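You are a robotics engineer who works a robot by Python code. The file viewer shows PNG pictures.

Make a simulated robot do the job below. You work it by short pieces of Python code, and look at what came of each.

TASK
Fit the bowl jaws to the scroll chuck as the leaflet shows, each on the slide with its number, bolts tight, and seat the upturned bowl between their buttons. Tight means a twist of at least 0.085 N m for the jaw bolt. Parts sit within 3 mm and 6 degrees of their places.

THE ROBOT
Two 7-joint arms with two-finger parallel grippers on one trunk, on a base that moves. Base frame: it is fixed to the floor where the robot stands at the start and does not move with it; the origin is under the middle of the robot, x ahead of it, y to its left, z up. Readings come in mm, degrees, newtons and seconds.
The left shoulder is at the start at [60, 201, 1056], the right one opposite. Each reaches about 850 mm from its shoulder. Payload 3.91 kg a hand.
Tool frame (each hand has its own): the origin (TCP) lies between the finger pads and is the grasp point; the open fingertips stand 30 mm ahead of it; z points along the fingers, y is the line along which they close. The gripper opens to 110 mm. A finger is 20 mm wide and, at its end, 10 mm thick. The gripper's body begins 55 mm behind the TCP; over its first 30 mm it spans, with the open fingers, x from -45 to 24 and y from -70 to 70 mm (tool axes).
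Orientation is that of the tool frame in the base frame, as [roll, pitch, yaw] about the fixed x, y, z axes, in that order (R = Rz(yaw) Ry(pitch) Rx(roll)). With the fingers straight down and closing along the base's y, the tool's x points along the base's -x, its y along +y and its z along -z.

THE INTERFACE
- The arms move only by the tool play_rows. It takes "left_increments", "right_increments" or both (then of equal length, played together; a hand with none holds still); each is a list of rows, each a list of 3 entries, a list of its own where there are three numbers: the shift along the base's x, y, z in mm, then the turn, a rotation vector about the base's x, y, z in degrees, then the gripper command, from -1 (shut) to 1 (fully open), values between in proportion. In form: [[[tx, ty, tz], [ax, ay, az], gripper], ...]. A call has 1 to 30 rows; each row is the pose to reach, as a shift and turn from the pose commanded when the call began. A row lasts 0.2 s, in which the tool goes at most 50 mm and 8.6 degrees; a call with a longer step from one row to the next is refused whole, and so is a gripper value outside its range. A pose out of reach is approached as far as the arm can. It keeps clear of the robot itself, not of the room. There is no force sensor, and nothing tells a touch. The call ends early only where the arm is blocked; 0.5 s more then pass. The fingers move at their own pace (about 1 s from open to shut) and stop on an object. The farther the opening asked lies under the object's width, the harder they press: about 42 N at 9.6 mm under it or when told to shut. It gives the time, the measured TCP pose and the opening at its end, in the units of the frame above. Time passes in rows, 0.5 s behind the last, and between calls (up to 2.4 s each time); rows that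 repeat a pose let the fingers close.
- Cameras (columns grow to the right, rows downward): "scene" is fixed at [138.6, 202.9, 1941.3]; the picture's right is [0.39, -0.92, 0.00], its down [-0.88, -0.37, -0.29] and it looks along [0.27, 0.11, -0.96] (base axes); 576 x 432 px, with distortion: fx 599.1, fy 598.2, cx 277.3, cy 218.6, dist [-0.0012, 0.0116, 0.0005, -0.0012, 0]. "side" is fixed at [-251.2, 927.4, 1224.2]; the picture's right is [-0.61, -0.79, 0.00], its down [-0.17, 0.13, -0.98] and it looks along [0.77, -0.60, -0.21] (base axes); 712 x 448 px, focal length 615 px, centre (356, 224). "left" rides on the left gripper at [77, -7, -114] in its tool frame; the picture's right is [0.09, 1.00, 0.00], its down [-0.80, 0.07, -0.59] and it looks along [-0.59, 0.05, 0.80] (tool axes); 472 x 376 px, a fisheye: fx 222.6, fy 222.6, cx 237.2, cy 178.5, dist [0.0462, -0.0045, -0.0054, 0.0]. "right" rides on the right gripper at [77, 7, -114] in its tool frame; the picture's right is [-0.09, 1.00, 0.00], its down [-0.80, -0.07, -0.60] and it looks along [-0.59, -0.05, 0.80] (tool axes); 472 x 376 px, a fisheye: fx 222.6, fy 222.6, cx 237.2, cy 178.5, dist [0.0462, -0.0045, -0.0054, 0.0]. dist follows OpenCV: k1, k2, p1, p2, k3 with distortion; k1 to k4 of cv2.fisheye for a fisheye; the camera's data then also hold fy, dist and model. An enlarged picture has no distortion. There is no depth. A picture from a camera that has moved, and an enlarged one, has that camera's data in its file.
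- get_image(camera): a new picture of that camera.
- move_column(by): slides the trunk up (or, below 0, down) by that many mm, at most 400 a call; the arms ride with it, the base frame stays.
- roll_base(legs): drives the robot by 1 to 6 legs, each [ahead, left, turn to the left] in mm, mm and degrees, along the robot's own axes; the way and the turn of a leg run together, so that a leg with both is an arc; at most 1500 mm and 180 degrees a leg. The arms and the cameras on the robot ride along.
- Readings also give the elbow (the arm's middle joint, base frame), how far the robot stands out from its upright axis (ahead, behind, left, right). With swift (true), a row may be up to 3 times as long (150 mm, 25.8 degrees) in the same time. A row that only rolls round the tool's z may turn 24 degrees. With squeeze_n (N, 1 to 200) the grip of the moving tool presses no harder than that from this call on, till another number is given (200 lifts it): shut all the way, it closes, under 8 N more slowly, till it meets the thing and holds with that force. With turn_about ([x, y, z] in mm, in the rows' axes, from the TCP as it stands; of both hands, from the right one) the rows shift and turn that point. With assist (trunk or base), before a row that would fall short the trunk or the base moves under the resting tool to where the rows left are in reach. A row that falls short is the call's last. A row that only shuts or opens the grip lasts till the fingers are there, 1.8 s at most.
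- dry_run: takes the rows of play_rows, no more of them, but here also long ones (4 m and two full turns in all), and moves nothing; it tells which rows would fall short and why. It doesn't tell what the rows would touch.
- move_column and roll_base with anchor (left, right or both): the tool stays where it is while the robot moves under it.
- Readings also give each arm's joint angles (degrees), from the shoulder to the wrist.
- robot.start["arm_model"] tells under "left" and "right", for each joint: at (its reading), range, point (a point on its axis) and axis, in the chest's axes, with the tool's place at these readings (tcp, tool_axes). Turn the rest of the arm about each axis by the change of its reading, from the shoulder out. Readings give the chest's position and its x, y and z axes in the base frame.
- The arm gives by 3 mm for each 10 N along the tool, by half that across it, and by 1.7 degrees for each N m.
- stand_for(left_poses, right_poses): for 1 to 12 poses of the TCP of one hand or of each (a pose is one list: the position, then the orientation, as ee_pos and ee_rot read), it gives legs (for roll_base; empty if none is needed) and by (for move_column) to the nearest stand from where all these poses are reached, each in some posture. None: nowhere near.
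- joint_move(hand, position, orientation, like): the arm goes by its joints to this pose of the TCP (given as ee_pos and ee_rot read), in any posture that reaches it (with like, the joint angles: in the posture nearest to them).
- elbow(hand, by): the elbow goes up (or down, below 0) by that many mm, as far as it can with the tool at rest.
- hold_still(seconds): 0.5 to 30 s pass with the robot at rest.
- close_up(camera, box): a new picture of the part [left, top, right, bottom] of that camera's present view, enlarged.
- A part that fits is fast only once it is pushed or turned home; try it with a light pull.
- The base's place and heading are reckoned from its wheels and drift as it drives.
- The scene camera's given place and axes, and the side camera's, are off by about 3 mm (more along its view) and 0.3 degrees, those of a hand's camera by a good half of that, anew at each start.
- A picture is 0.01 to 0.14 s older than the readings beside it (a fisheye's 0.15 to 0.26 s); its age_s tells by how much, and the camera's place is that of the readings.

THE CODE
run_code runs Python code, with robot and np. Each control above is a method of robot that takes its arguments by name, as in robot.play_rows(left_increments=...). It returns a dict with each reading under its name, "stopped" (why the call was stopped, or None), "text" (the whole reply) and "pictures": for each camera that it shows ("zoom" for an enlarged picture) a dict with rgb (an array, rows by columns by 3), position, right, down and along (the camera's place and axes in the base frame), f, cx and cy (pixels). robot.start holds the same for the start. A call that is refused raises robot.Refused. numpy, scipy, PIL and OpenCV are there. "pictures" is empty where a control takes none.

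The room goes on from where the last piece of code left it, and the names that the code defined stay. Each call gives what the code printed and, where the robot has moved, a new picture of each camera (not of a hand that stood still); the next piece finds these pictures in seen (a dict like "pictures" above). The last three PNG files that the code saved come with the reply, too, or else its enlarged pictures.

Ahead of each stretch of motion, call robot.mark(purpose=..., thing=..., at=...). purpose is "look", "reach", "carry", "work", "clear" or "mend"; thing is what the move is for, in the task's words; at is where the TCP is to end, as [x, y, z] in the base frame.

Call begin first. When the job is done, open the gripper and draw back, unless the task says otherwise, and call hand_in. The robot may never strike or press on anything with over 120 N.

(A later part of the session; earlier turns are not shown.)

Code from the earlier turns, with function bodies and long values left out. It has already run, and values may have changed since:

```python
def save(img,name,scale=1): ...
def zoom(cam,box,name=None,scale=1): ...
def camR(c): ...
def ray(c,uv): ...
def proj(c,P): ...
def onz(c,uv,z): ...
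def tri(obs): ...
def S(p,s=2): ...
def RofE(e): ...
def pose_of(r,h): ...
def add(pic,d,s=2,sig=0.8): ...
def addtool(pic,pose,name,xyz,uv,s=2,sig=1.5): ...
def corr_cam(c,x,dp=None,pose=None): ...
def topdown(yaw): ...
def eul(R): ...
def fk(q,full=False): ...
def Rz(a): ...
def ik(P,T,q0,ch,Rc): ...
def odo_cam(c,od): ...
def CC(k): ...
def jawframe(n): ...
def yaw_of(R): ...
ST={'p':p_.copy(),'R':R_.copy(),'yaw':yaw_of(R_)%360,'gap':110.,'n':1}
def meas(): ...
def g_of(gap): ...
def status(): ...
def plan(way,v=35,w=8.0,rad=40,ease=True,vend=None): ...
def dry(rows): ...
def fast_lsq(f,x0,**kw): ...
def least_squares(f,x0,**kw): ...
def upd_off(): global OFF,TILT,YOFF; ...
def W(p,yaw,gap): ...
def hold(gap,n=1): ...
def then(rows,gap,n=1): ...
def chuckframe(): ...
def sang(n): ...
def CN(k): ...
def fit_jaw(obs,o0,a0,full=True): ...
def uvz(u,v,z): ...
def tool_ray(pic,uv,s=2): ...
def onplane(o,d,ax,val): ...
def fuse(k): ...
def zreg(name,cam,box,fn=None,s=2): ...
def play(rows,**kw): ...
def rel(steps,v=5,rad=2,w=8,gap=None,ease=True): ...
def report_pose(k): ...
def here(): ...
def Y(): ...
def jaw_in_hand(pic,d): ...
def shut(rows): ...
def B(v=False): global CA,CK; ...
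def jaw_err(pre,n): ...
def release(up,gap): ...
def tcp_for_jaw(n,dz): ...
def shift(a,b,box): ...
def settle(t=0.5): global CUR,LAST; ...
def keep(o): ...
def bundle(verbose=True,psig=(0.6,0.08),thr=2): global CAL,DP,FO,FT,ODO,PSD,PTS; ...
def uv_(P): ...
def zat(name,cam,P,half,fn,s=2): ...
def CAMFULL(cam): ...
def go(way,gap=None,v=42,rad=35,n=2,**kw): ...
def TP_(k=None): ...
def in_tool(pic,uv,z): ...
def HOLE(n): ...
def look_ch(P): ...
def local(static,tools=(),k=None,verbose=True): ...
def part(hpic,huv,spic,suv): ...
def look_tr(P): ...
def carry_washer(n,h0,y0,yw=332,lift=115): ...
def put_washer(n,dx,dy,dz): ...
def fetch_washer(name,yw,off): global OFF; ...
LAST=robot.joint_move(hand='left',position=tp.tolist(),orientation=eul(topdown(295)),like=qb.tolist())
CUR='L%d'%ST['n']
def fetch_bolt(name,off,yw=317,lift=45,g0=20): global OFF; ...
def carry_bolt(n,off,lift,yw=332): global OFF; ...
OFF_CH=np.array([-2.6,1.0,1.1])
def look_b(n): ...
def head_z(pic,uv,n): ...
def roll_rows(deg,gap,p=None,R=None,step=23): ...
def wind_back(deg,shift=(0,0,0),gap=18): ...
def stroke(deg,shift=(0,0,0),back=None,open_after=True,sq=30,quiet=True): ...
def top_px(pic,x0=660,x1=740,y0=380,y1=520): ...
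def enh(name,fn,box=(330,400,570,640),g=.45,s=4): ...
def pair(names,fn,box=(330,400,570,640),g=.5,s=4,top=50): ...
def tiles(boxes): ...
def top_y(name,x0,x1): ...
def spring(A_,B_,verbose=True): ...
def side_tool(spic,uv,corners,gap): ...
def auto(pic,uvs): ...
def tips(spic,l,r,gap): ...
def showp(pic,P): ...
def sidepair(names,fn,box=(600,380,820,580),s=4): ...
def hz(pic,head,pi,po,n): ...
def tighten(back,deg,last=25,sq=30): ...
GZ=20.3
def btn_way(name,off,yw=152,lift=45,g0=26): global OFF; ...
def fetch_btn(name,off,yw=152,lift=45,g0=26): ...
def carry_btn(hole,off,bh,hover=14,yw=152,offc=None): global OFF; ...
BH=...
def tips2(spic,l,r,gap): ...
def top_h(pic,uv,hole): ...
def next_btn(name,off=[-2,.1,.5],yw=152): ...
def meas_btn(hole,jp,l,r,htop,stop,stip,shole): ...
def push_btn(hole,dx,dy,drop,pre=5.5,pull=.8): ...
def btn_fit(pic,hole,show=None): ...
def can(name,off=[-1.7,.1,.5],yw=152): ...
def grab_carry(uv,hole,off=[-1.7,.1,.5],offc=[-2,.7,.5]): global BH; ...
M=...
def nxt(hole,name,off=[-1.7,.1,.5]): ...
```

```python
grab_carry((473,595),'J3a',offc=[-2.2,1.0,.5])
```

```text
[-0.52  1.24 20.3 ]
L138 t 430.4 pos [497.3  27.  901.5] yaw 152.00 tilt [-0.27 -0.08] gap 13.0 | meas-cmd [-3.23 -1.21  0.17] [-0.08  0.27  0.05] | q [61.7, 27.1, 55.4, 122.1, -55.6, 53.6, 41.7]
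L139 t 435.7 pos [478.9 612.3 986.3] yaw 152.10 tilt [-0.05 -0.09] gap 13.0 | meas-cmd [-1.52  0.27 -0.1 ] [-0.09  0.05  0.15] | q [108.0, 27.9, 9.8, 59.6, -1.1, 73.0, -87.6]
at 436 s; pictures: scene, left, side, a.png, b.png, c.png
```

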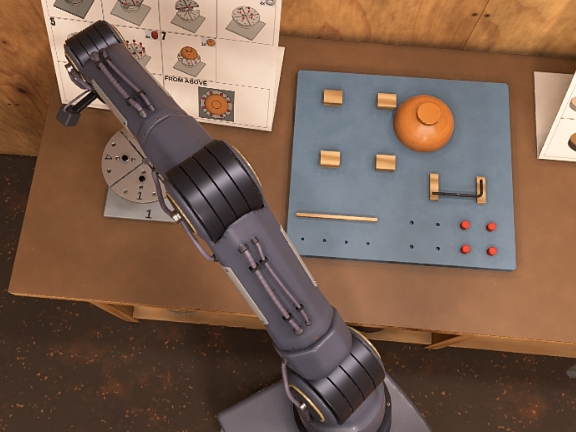

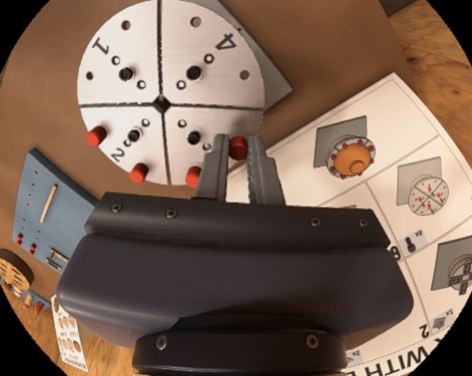

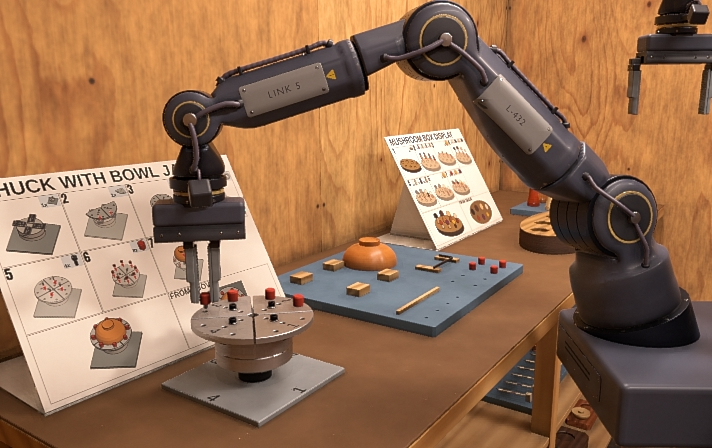

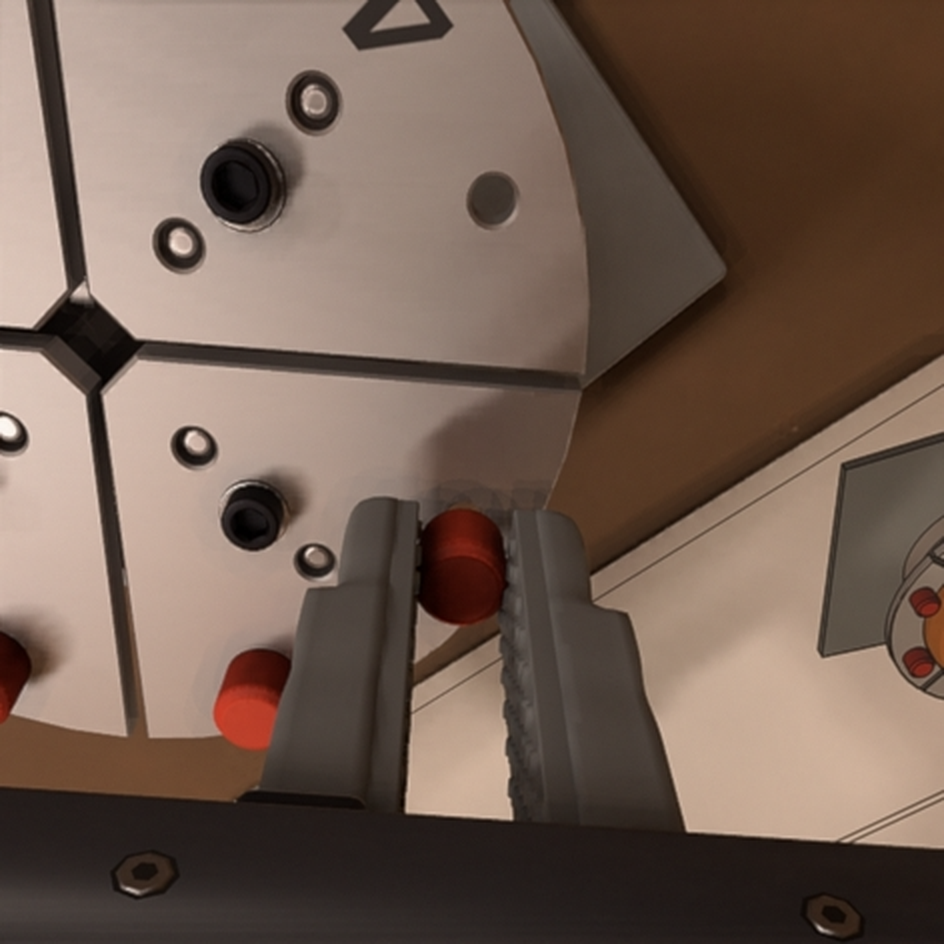

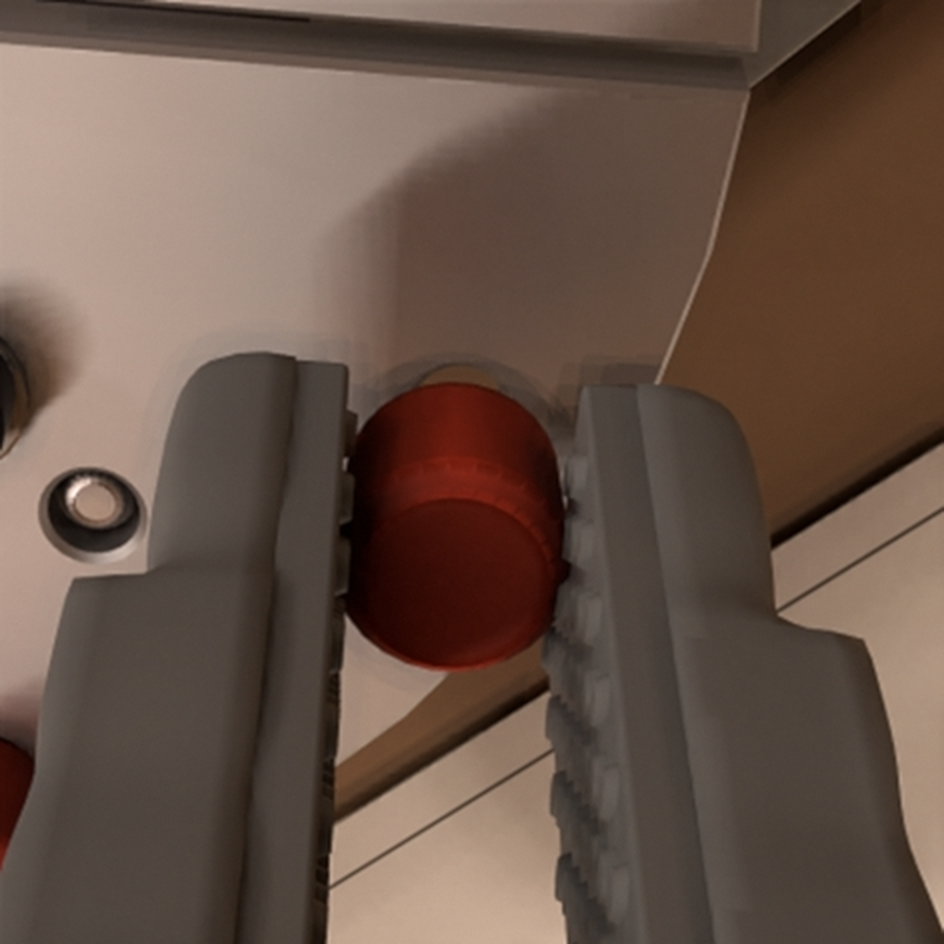

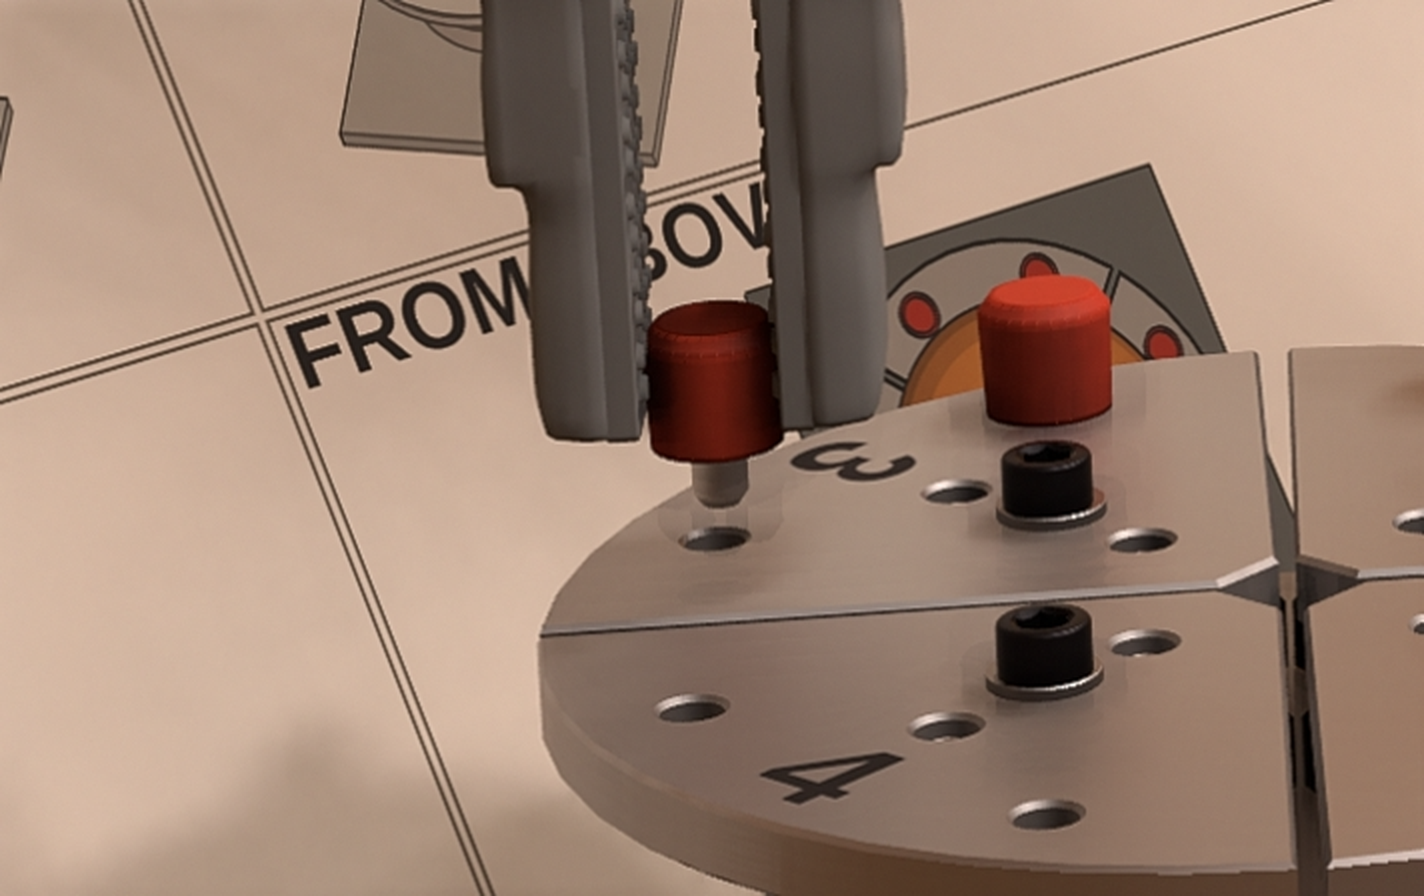

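```python
M=meas_btn('J3a',[(313,102),(493,200),(179,245),(194,447),(314,561)],(641,440),(782,431),(453,581),(710,317),(721,501),(714,539))
if np.hypot(M[0],M[1])<2 and 9<M[2]<13:
    push_btn('J3a',*M); btn_fit('sd_'+CUR,'J3a')
```

```text
['J4o', 'J4b', 'J4i', 'J3i', 'J3o']
pose fit max px 1.5525379464206708 [-0.52  0.57 -0.23  0.09 -0.05 -0.05]
L139 true [478.06 612.52 986.4 ] true-cmd [-2.36  0.49  0.  ] true-ee [-0.84  0.22  0.1 ]
part [477.27 612.66 966.84] miss [0.11, 0.11] in tool [ 0.78 -0.24 19.57]
tip px [719.6  501.39] (721, 501) hole px [714.82 538.47] (714, 539) straight [-0.95 -0.38  4.44] -> tip-hole [-1.1  -0.57  4.44] drop 11.39
L140 t 438.2 pos [478.2 613.6 975.4] yaw 152.10 tilt [-0.36 -0.26] gap 13.0 | meas-cmd [-3.32  1.   -0.41] [-0.26  0.36  0.15] | q [107.5, 29.1, 9.5, 59.6, -1.3, 72.1, -87.4]
expected top px [707.81 416.14]
J3a (np.float64(6.13), array([15.,  7.,  3., 18., 27., 30., 32., 34., 37., 42., 45., 46., 47.], dtype=float32))
J3a (np.float64(5.52), array([165., 165., 164., 170., 186.,  76.,   6.,  13.,  15.,  14.,  15.,  15.,  16.], dtype=float32))
at 438 s; pictures: scene, left, side, b.png
```

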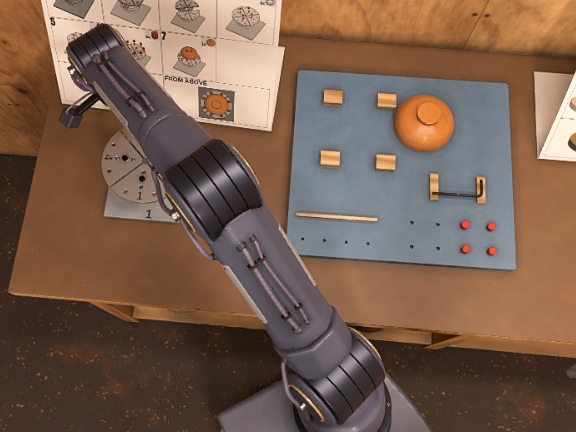

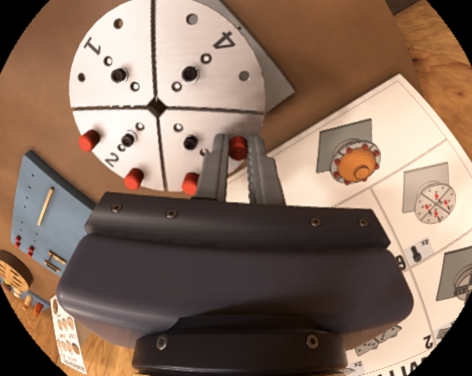

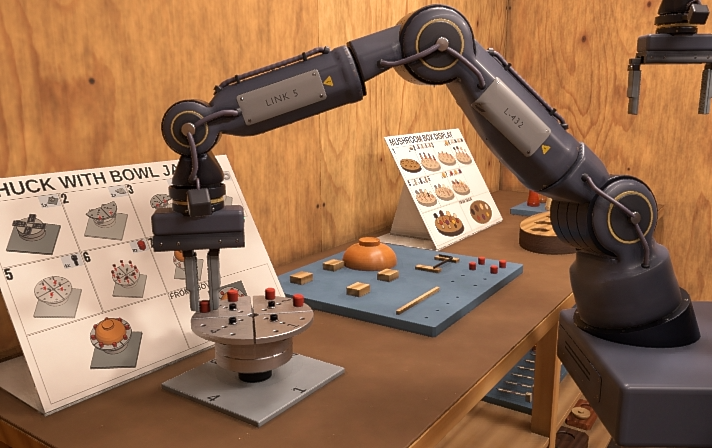

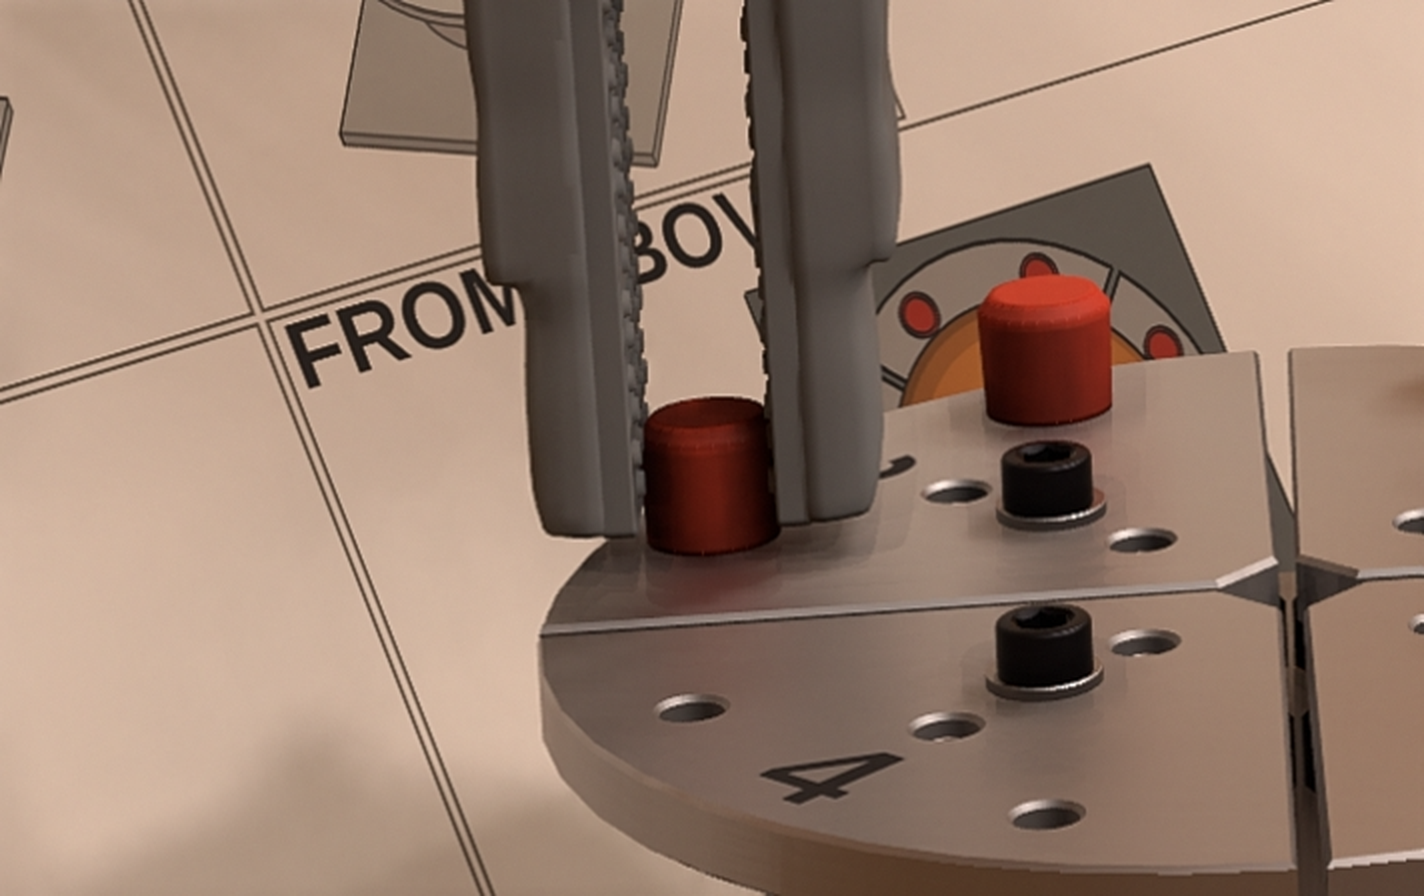

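```python
nxt('J3a','k3')
```

```text
k3 every row is in reach
J3a (np.float64(6.13), array([15.,  7.,  4., 20., 33., 38., 39., 40., 43., 49., 53., 54., 54.], dtype=float32))
J3a (np.float64(5.52), array([165., 164., 164., 168., 178.,  80.,  22.,  31.,  30.,  28.,  28.,  27.,  27.], dtype=float32))
L142 t 444.1 pos [556.   -3.9 902.2] yaw 152.00 tilt [-0.18  0.09] gap 26.2 | meas-cmd [-2.13 -0.25  0.88] [0.09 0.18 0.05] | q [47.5, 31.6, 42.3, 108.3, -51.3, 56.2, 35.3]
at 444 s; pictures: scene, left, side, c.png, a.png
```

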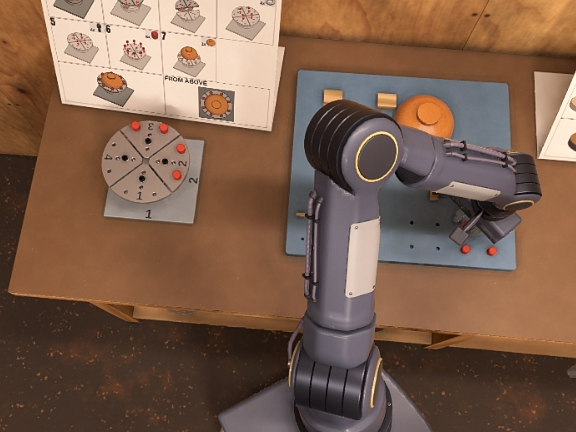

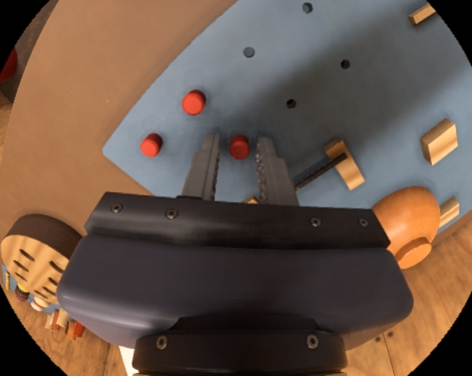

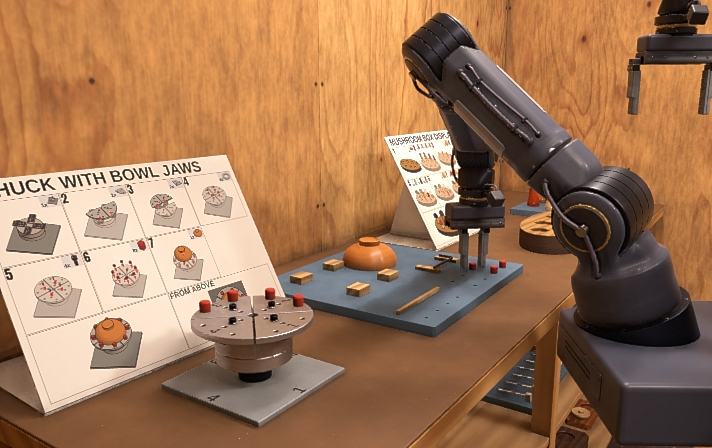

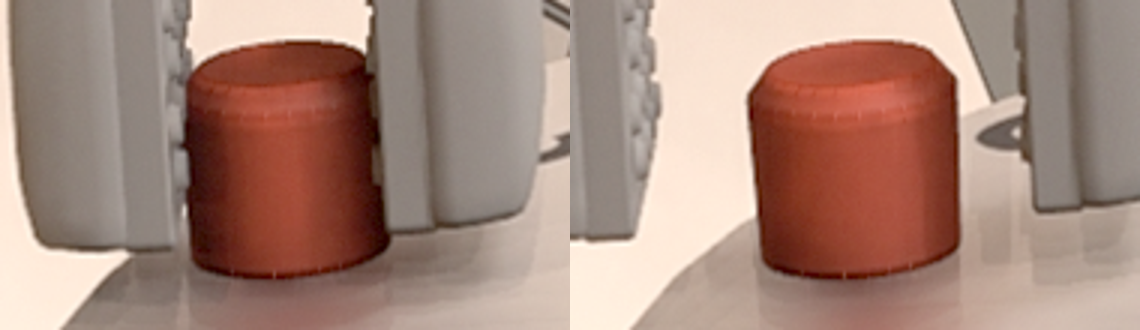

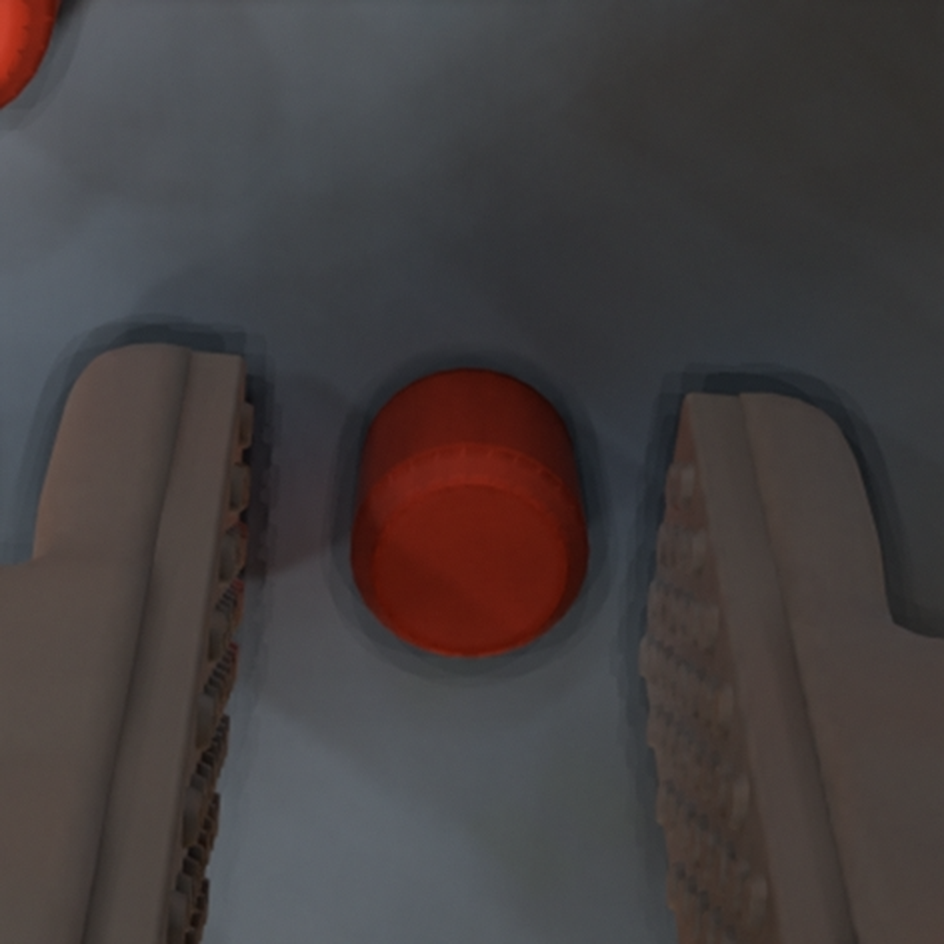

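```python
grab_carry((469,568),'J1a',offc=[-2.6,1.0,.4])
```

```text
[ 1.37  0.81 20.3 ]
L143 t 445.2 pos [556.4  -3.6 903.1] yaw 152.00 tilt [-0.31  0.05] gap 13.0 | meas-cmd [-0.89 -1.31  1.78] [0.05 0.31 0.05] | q [47.8, 31.3, 42.4, 108.5, -51.0, 56.1, 35.0]
L144 t 450.3 pos [376.2 526.3 987.9] yaw 152.20 tilt [-0.14 -0.04] gap 13.0 | meas-cmd [-2.77 -0.56  1.41] [-0.04  0.14  0.25] | q [98.0, 9.2, -13.9, 93.2, 10.8, 59.5, -102.8]
at 450 s; pictures: scene, left, side, a.png, b.png, c.png
```

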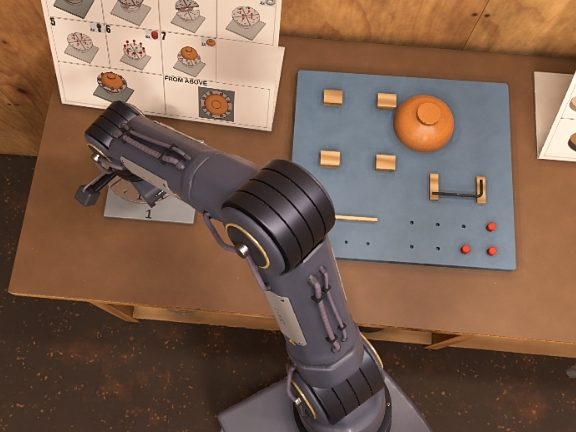

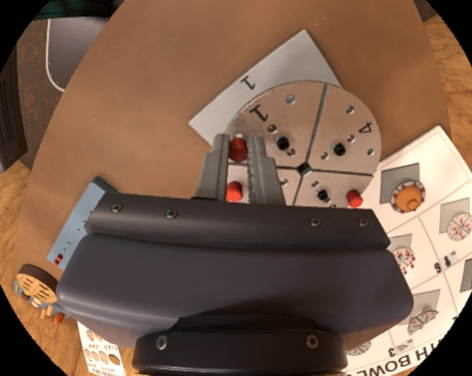

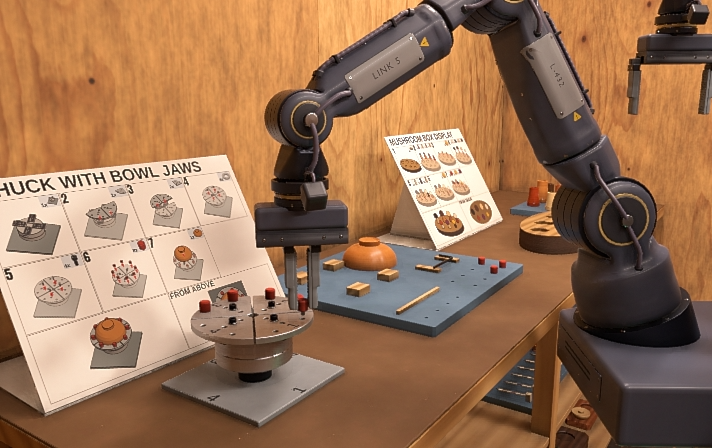

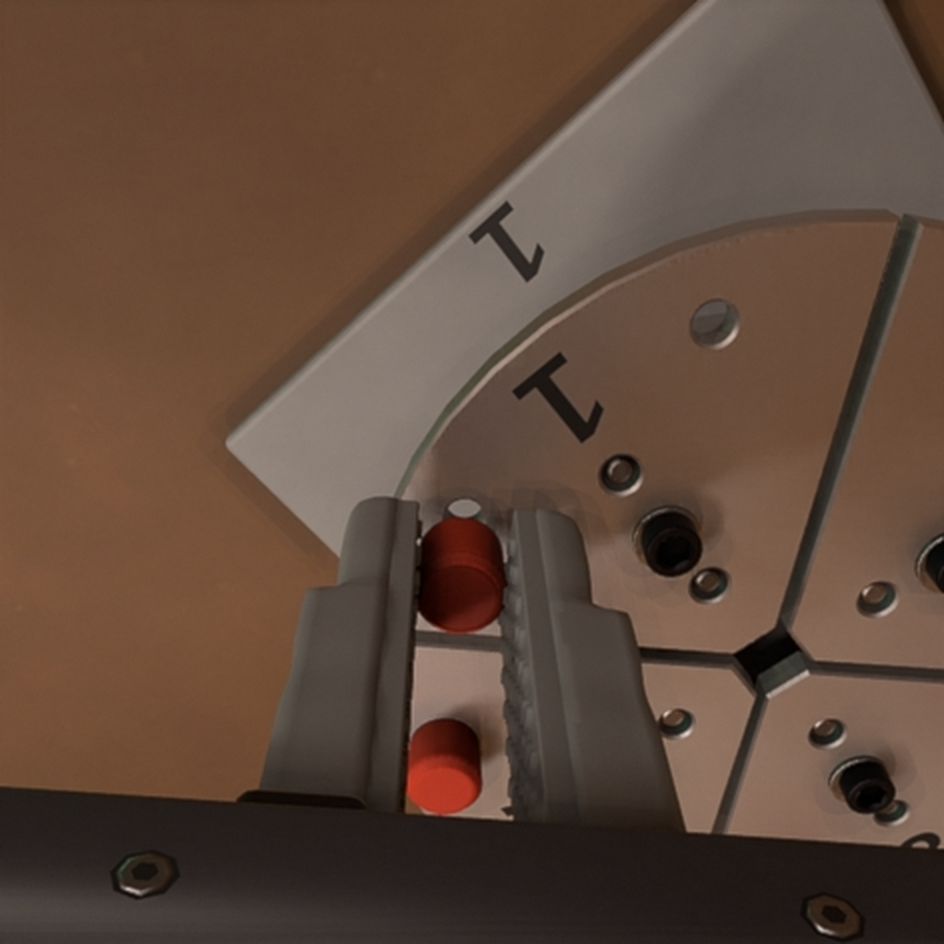

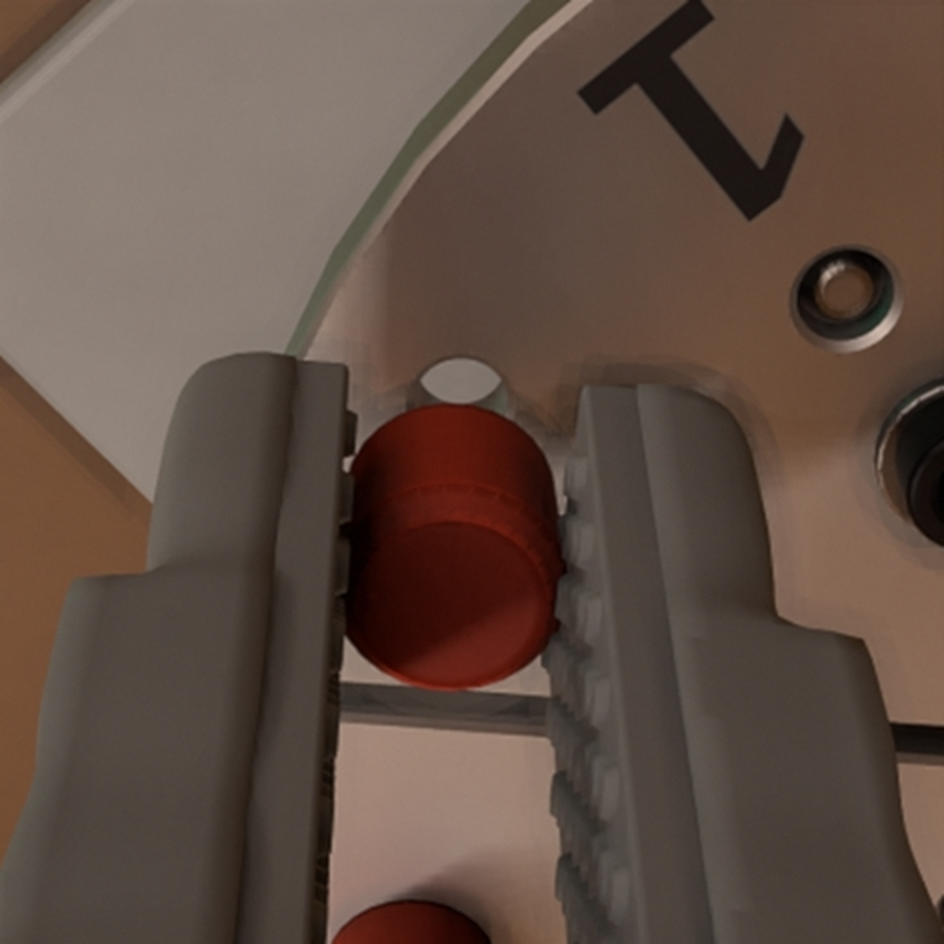

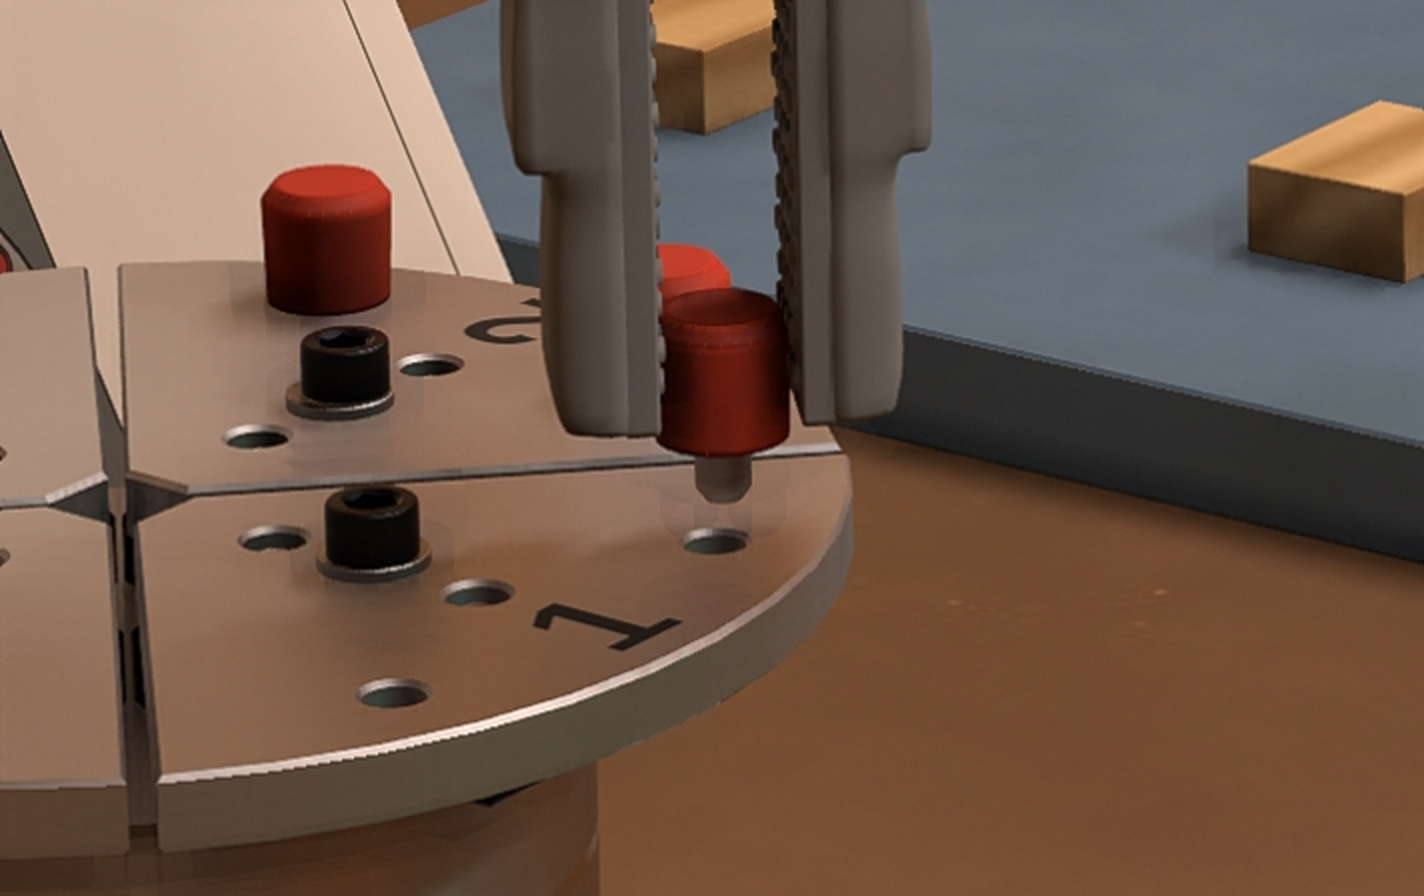

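```python
M=meas_btn('J1a',[(715,324),(621,475),(708,585),(877,599),(827,734),(675,724)],(660,436),(808,424),(451,603),(723,307),(723,497),(715,541))
if np.hypot(M[0],M[1])<2 and 9<M[2]<13:
    push_btn('J1a',*M); btn_fit('sd_'+CUR,'J1a')
```

```text
['J1b', 'J1o', 'J1i', 'J4i', 'J3i', 'J2i']
pose fit max px 1.7154289586667062 [-0.83  0.96  0.76  0.23 -0.14 -0.  ]
L144 true [376.07 527.24 987.38] true-cmd [-2.91  0.38  0.89] true-ee [-0.13  0.94 -0.52]
part [377.03 526.37 966.82] miss [0.32, 0.32] in tool [-1.29 -0.37 20.55]
tip px [723.73 496.57] (723, 497) hole px [716.61 541.2 ] (715, 541) straight [ 0.65 -1.44  4.44] -> tip-hole [ 0.59 -1.51  4.44] drop 11.39
L145 t 452.6 pos [376.4 529.3 975.3] yaw 152.00 tilt [-0.32 -0.17] gap 13.0 | meas-cmd [-1.98  0.93 -0.6 ] [-0.17  0.32  0.05] | q [98.0, 10.5, -14.0, 93.4, 11.2, 58.3, -103.2]
expected top px [713.8  415.01]
J1a (np.float64(6.32), array([15.,  7.,  1., 16., 28., 32., 33., 39., 42., 44., 47., 49., 50.], dtype=float32))
J1a (np.float64(6.32), array([ 28.,  25.,  31.,  47.,  75., 103.,  60.,  35.,  34.,  30.,  27.,  24.,  23.], dtype=float32))
at 453 s; pictures: scene, left, side, b.png
```

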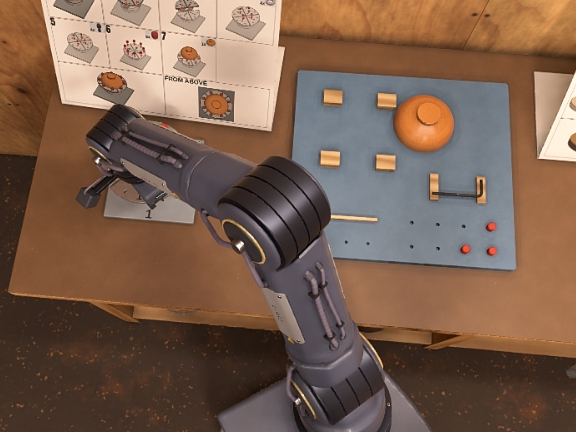

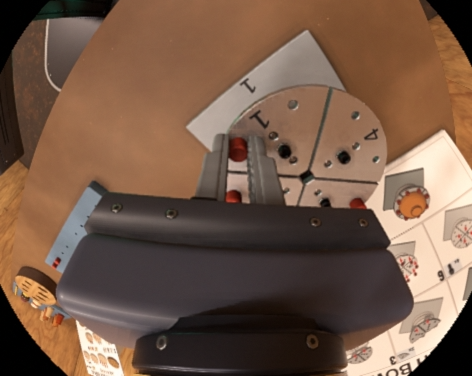

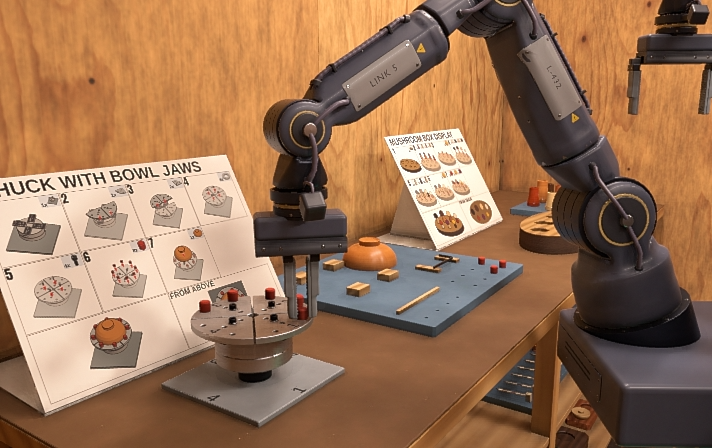

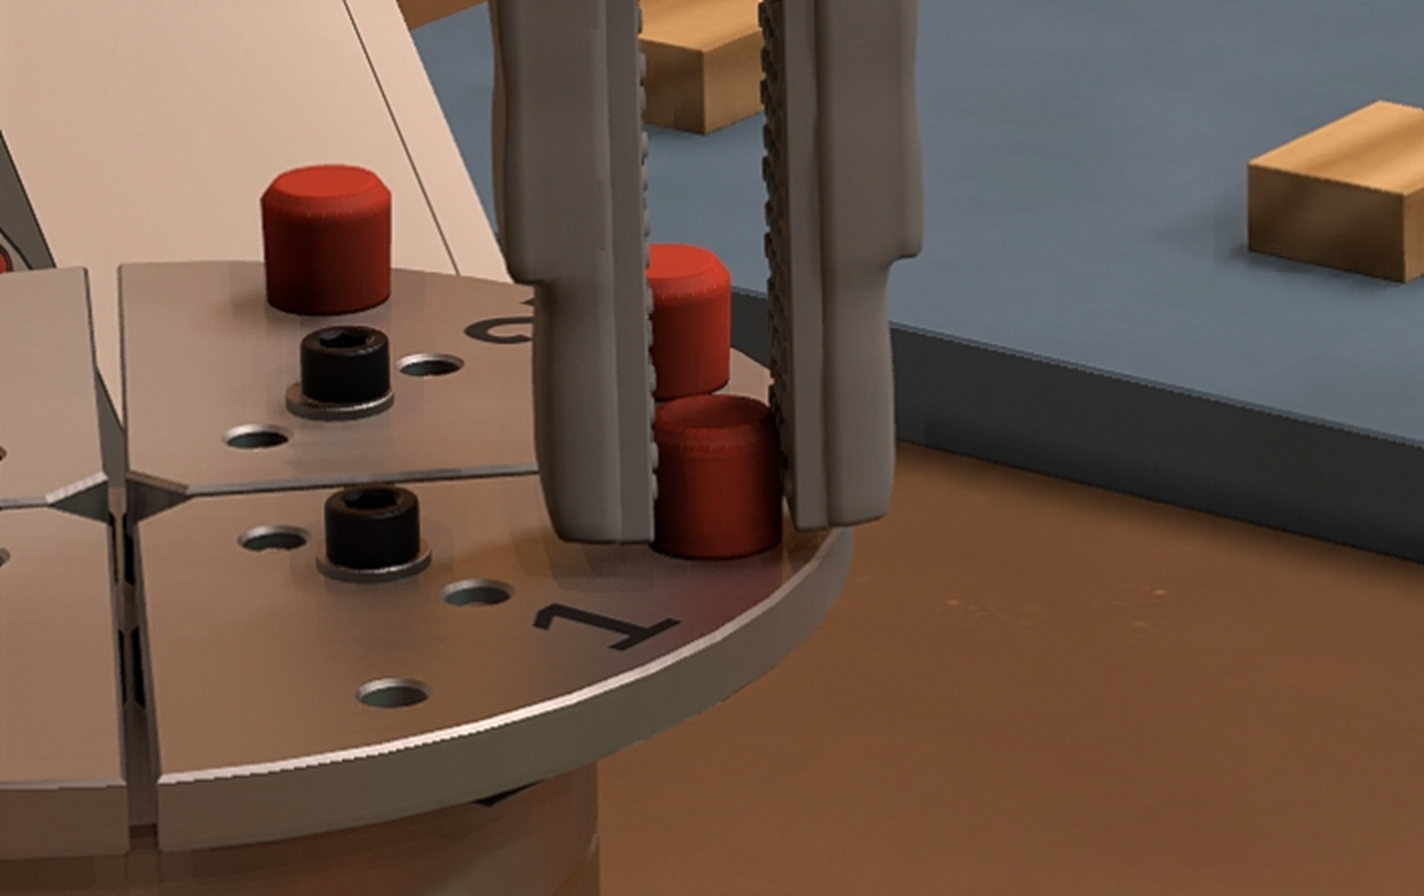

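```python
nxt('J1a','k7')
```

```text
k7 every row is in reach
J1a (np.float64(6.32), array([18.,  9.,  0., 10., 34., 45., 42., 45., 47., 49., 51., 52., 53.], dtype=float32))
J1a (np.float64(6.32), array([28., 25., 31., 48., 74., 94., 64., 46., 47., 46., 44., 41., 42.], dtype=float32))
L147 t 457.7 pos [512.8 -18.9 901.1] yaw 152.10 tilt [ 0.22 -0.01] gap 26.2 | meas-cmd [-1.81 -0.7  -0.22] [-0.01 -0.22  0.15] | q [49.9, 32.4, 50.7, 115.5, -56.7, 57.2, 46.7]
at 458 s; pictures: scene, left, side, c.png, a.png
```

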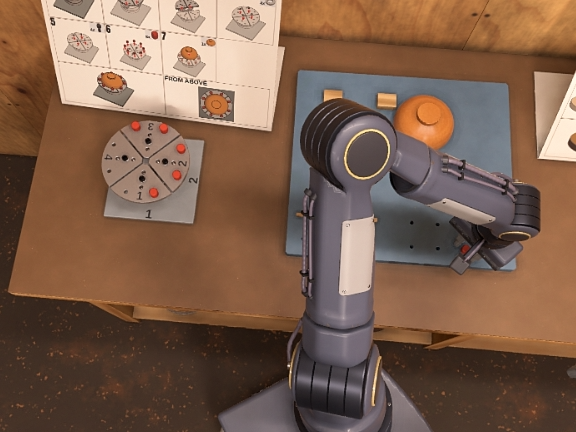

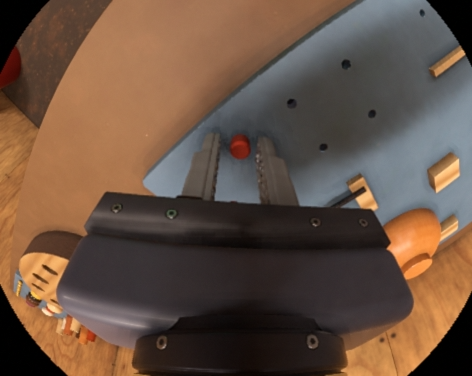

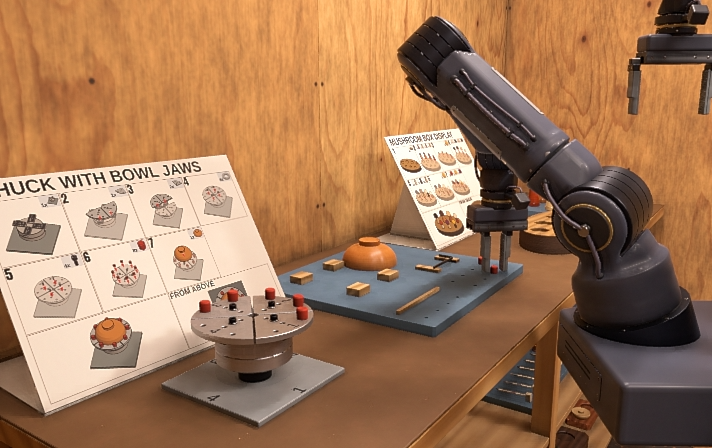

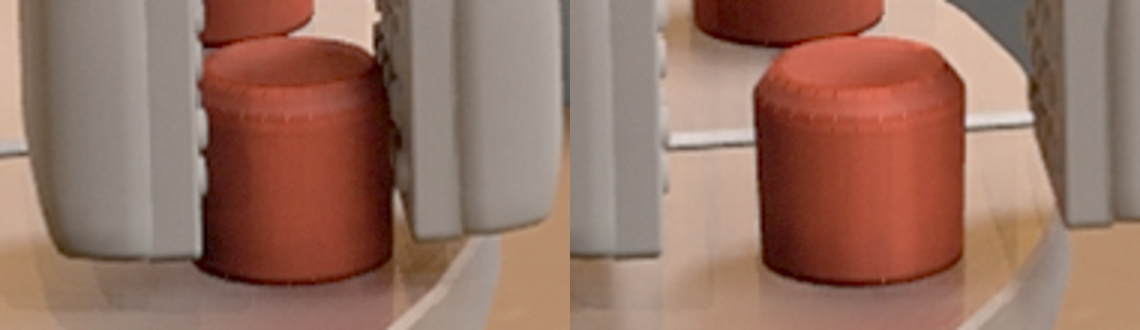

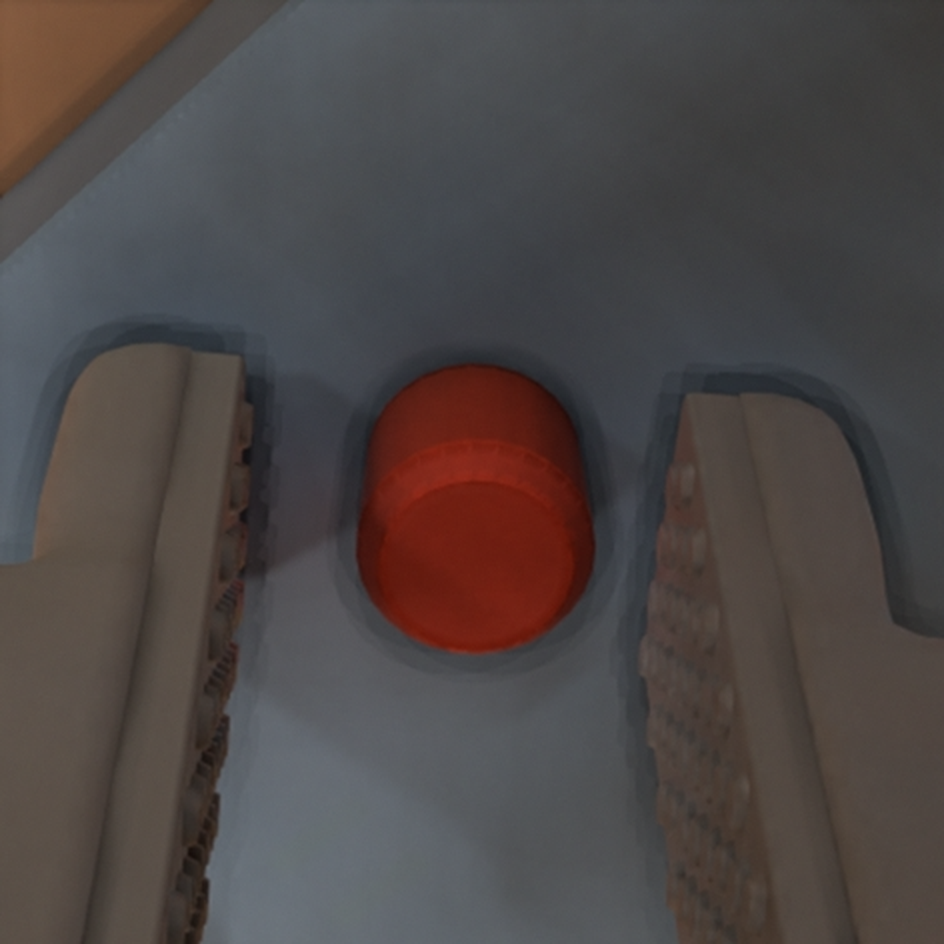

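```python
def grab_carry(uv,hole,off=[-1.7,.1,.5],offc=[-2,.7,.5]):
    global BH
    b=in_tool(CUR+'_w',uv,GZ);print(b);b[0]*=.4
    if abs(b[1])>.8 or abs(b[0])>.7:
        d=ST['R']@[b[0],b[1],0];play(then(rel([(d,0)],ease=False),0,1),squeeze_n=35)
    else: play(hold(0,1),squeeze_n=35)
    if 12<LAST['left_finger_gap']<15:
        BH=np.array([0,0,GZ]);carry_btn(hole,off,BH,hover=11,offc=offc)
grab_carry((475,564),'J4b',offc=[-2.6,.7,.3])
```

```text
[ 1.69  1.15 20.3 ]
L148 t 459.7 pos [512.8 -17.2 902.6] yaw 152.10 tilt [-0.14 -0.04] gap 13.1 | meas-cmd [-1.76 -0.33  1.28] [-0.04  0.14  0.15] | q [50.3, 32.3, 50.7, 115.6, -56.4, 57.0, 46.2]
L149 t 465.4 pos [434.  635.6 986.5] yaw 152.10 tilt [-0.18 -0.13] gap 13.1 | meas-cmd [-2.07  0.07 -0.13] [-0.13  0.18  0.15] | q [108.3, 28.5, -0.1, 59.1, 6.5, 73.5, -96.8]
at 465 s; pictures: scene, left, side, a.png, b.png, c.png
```

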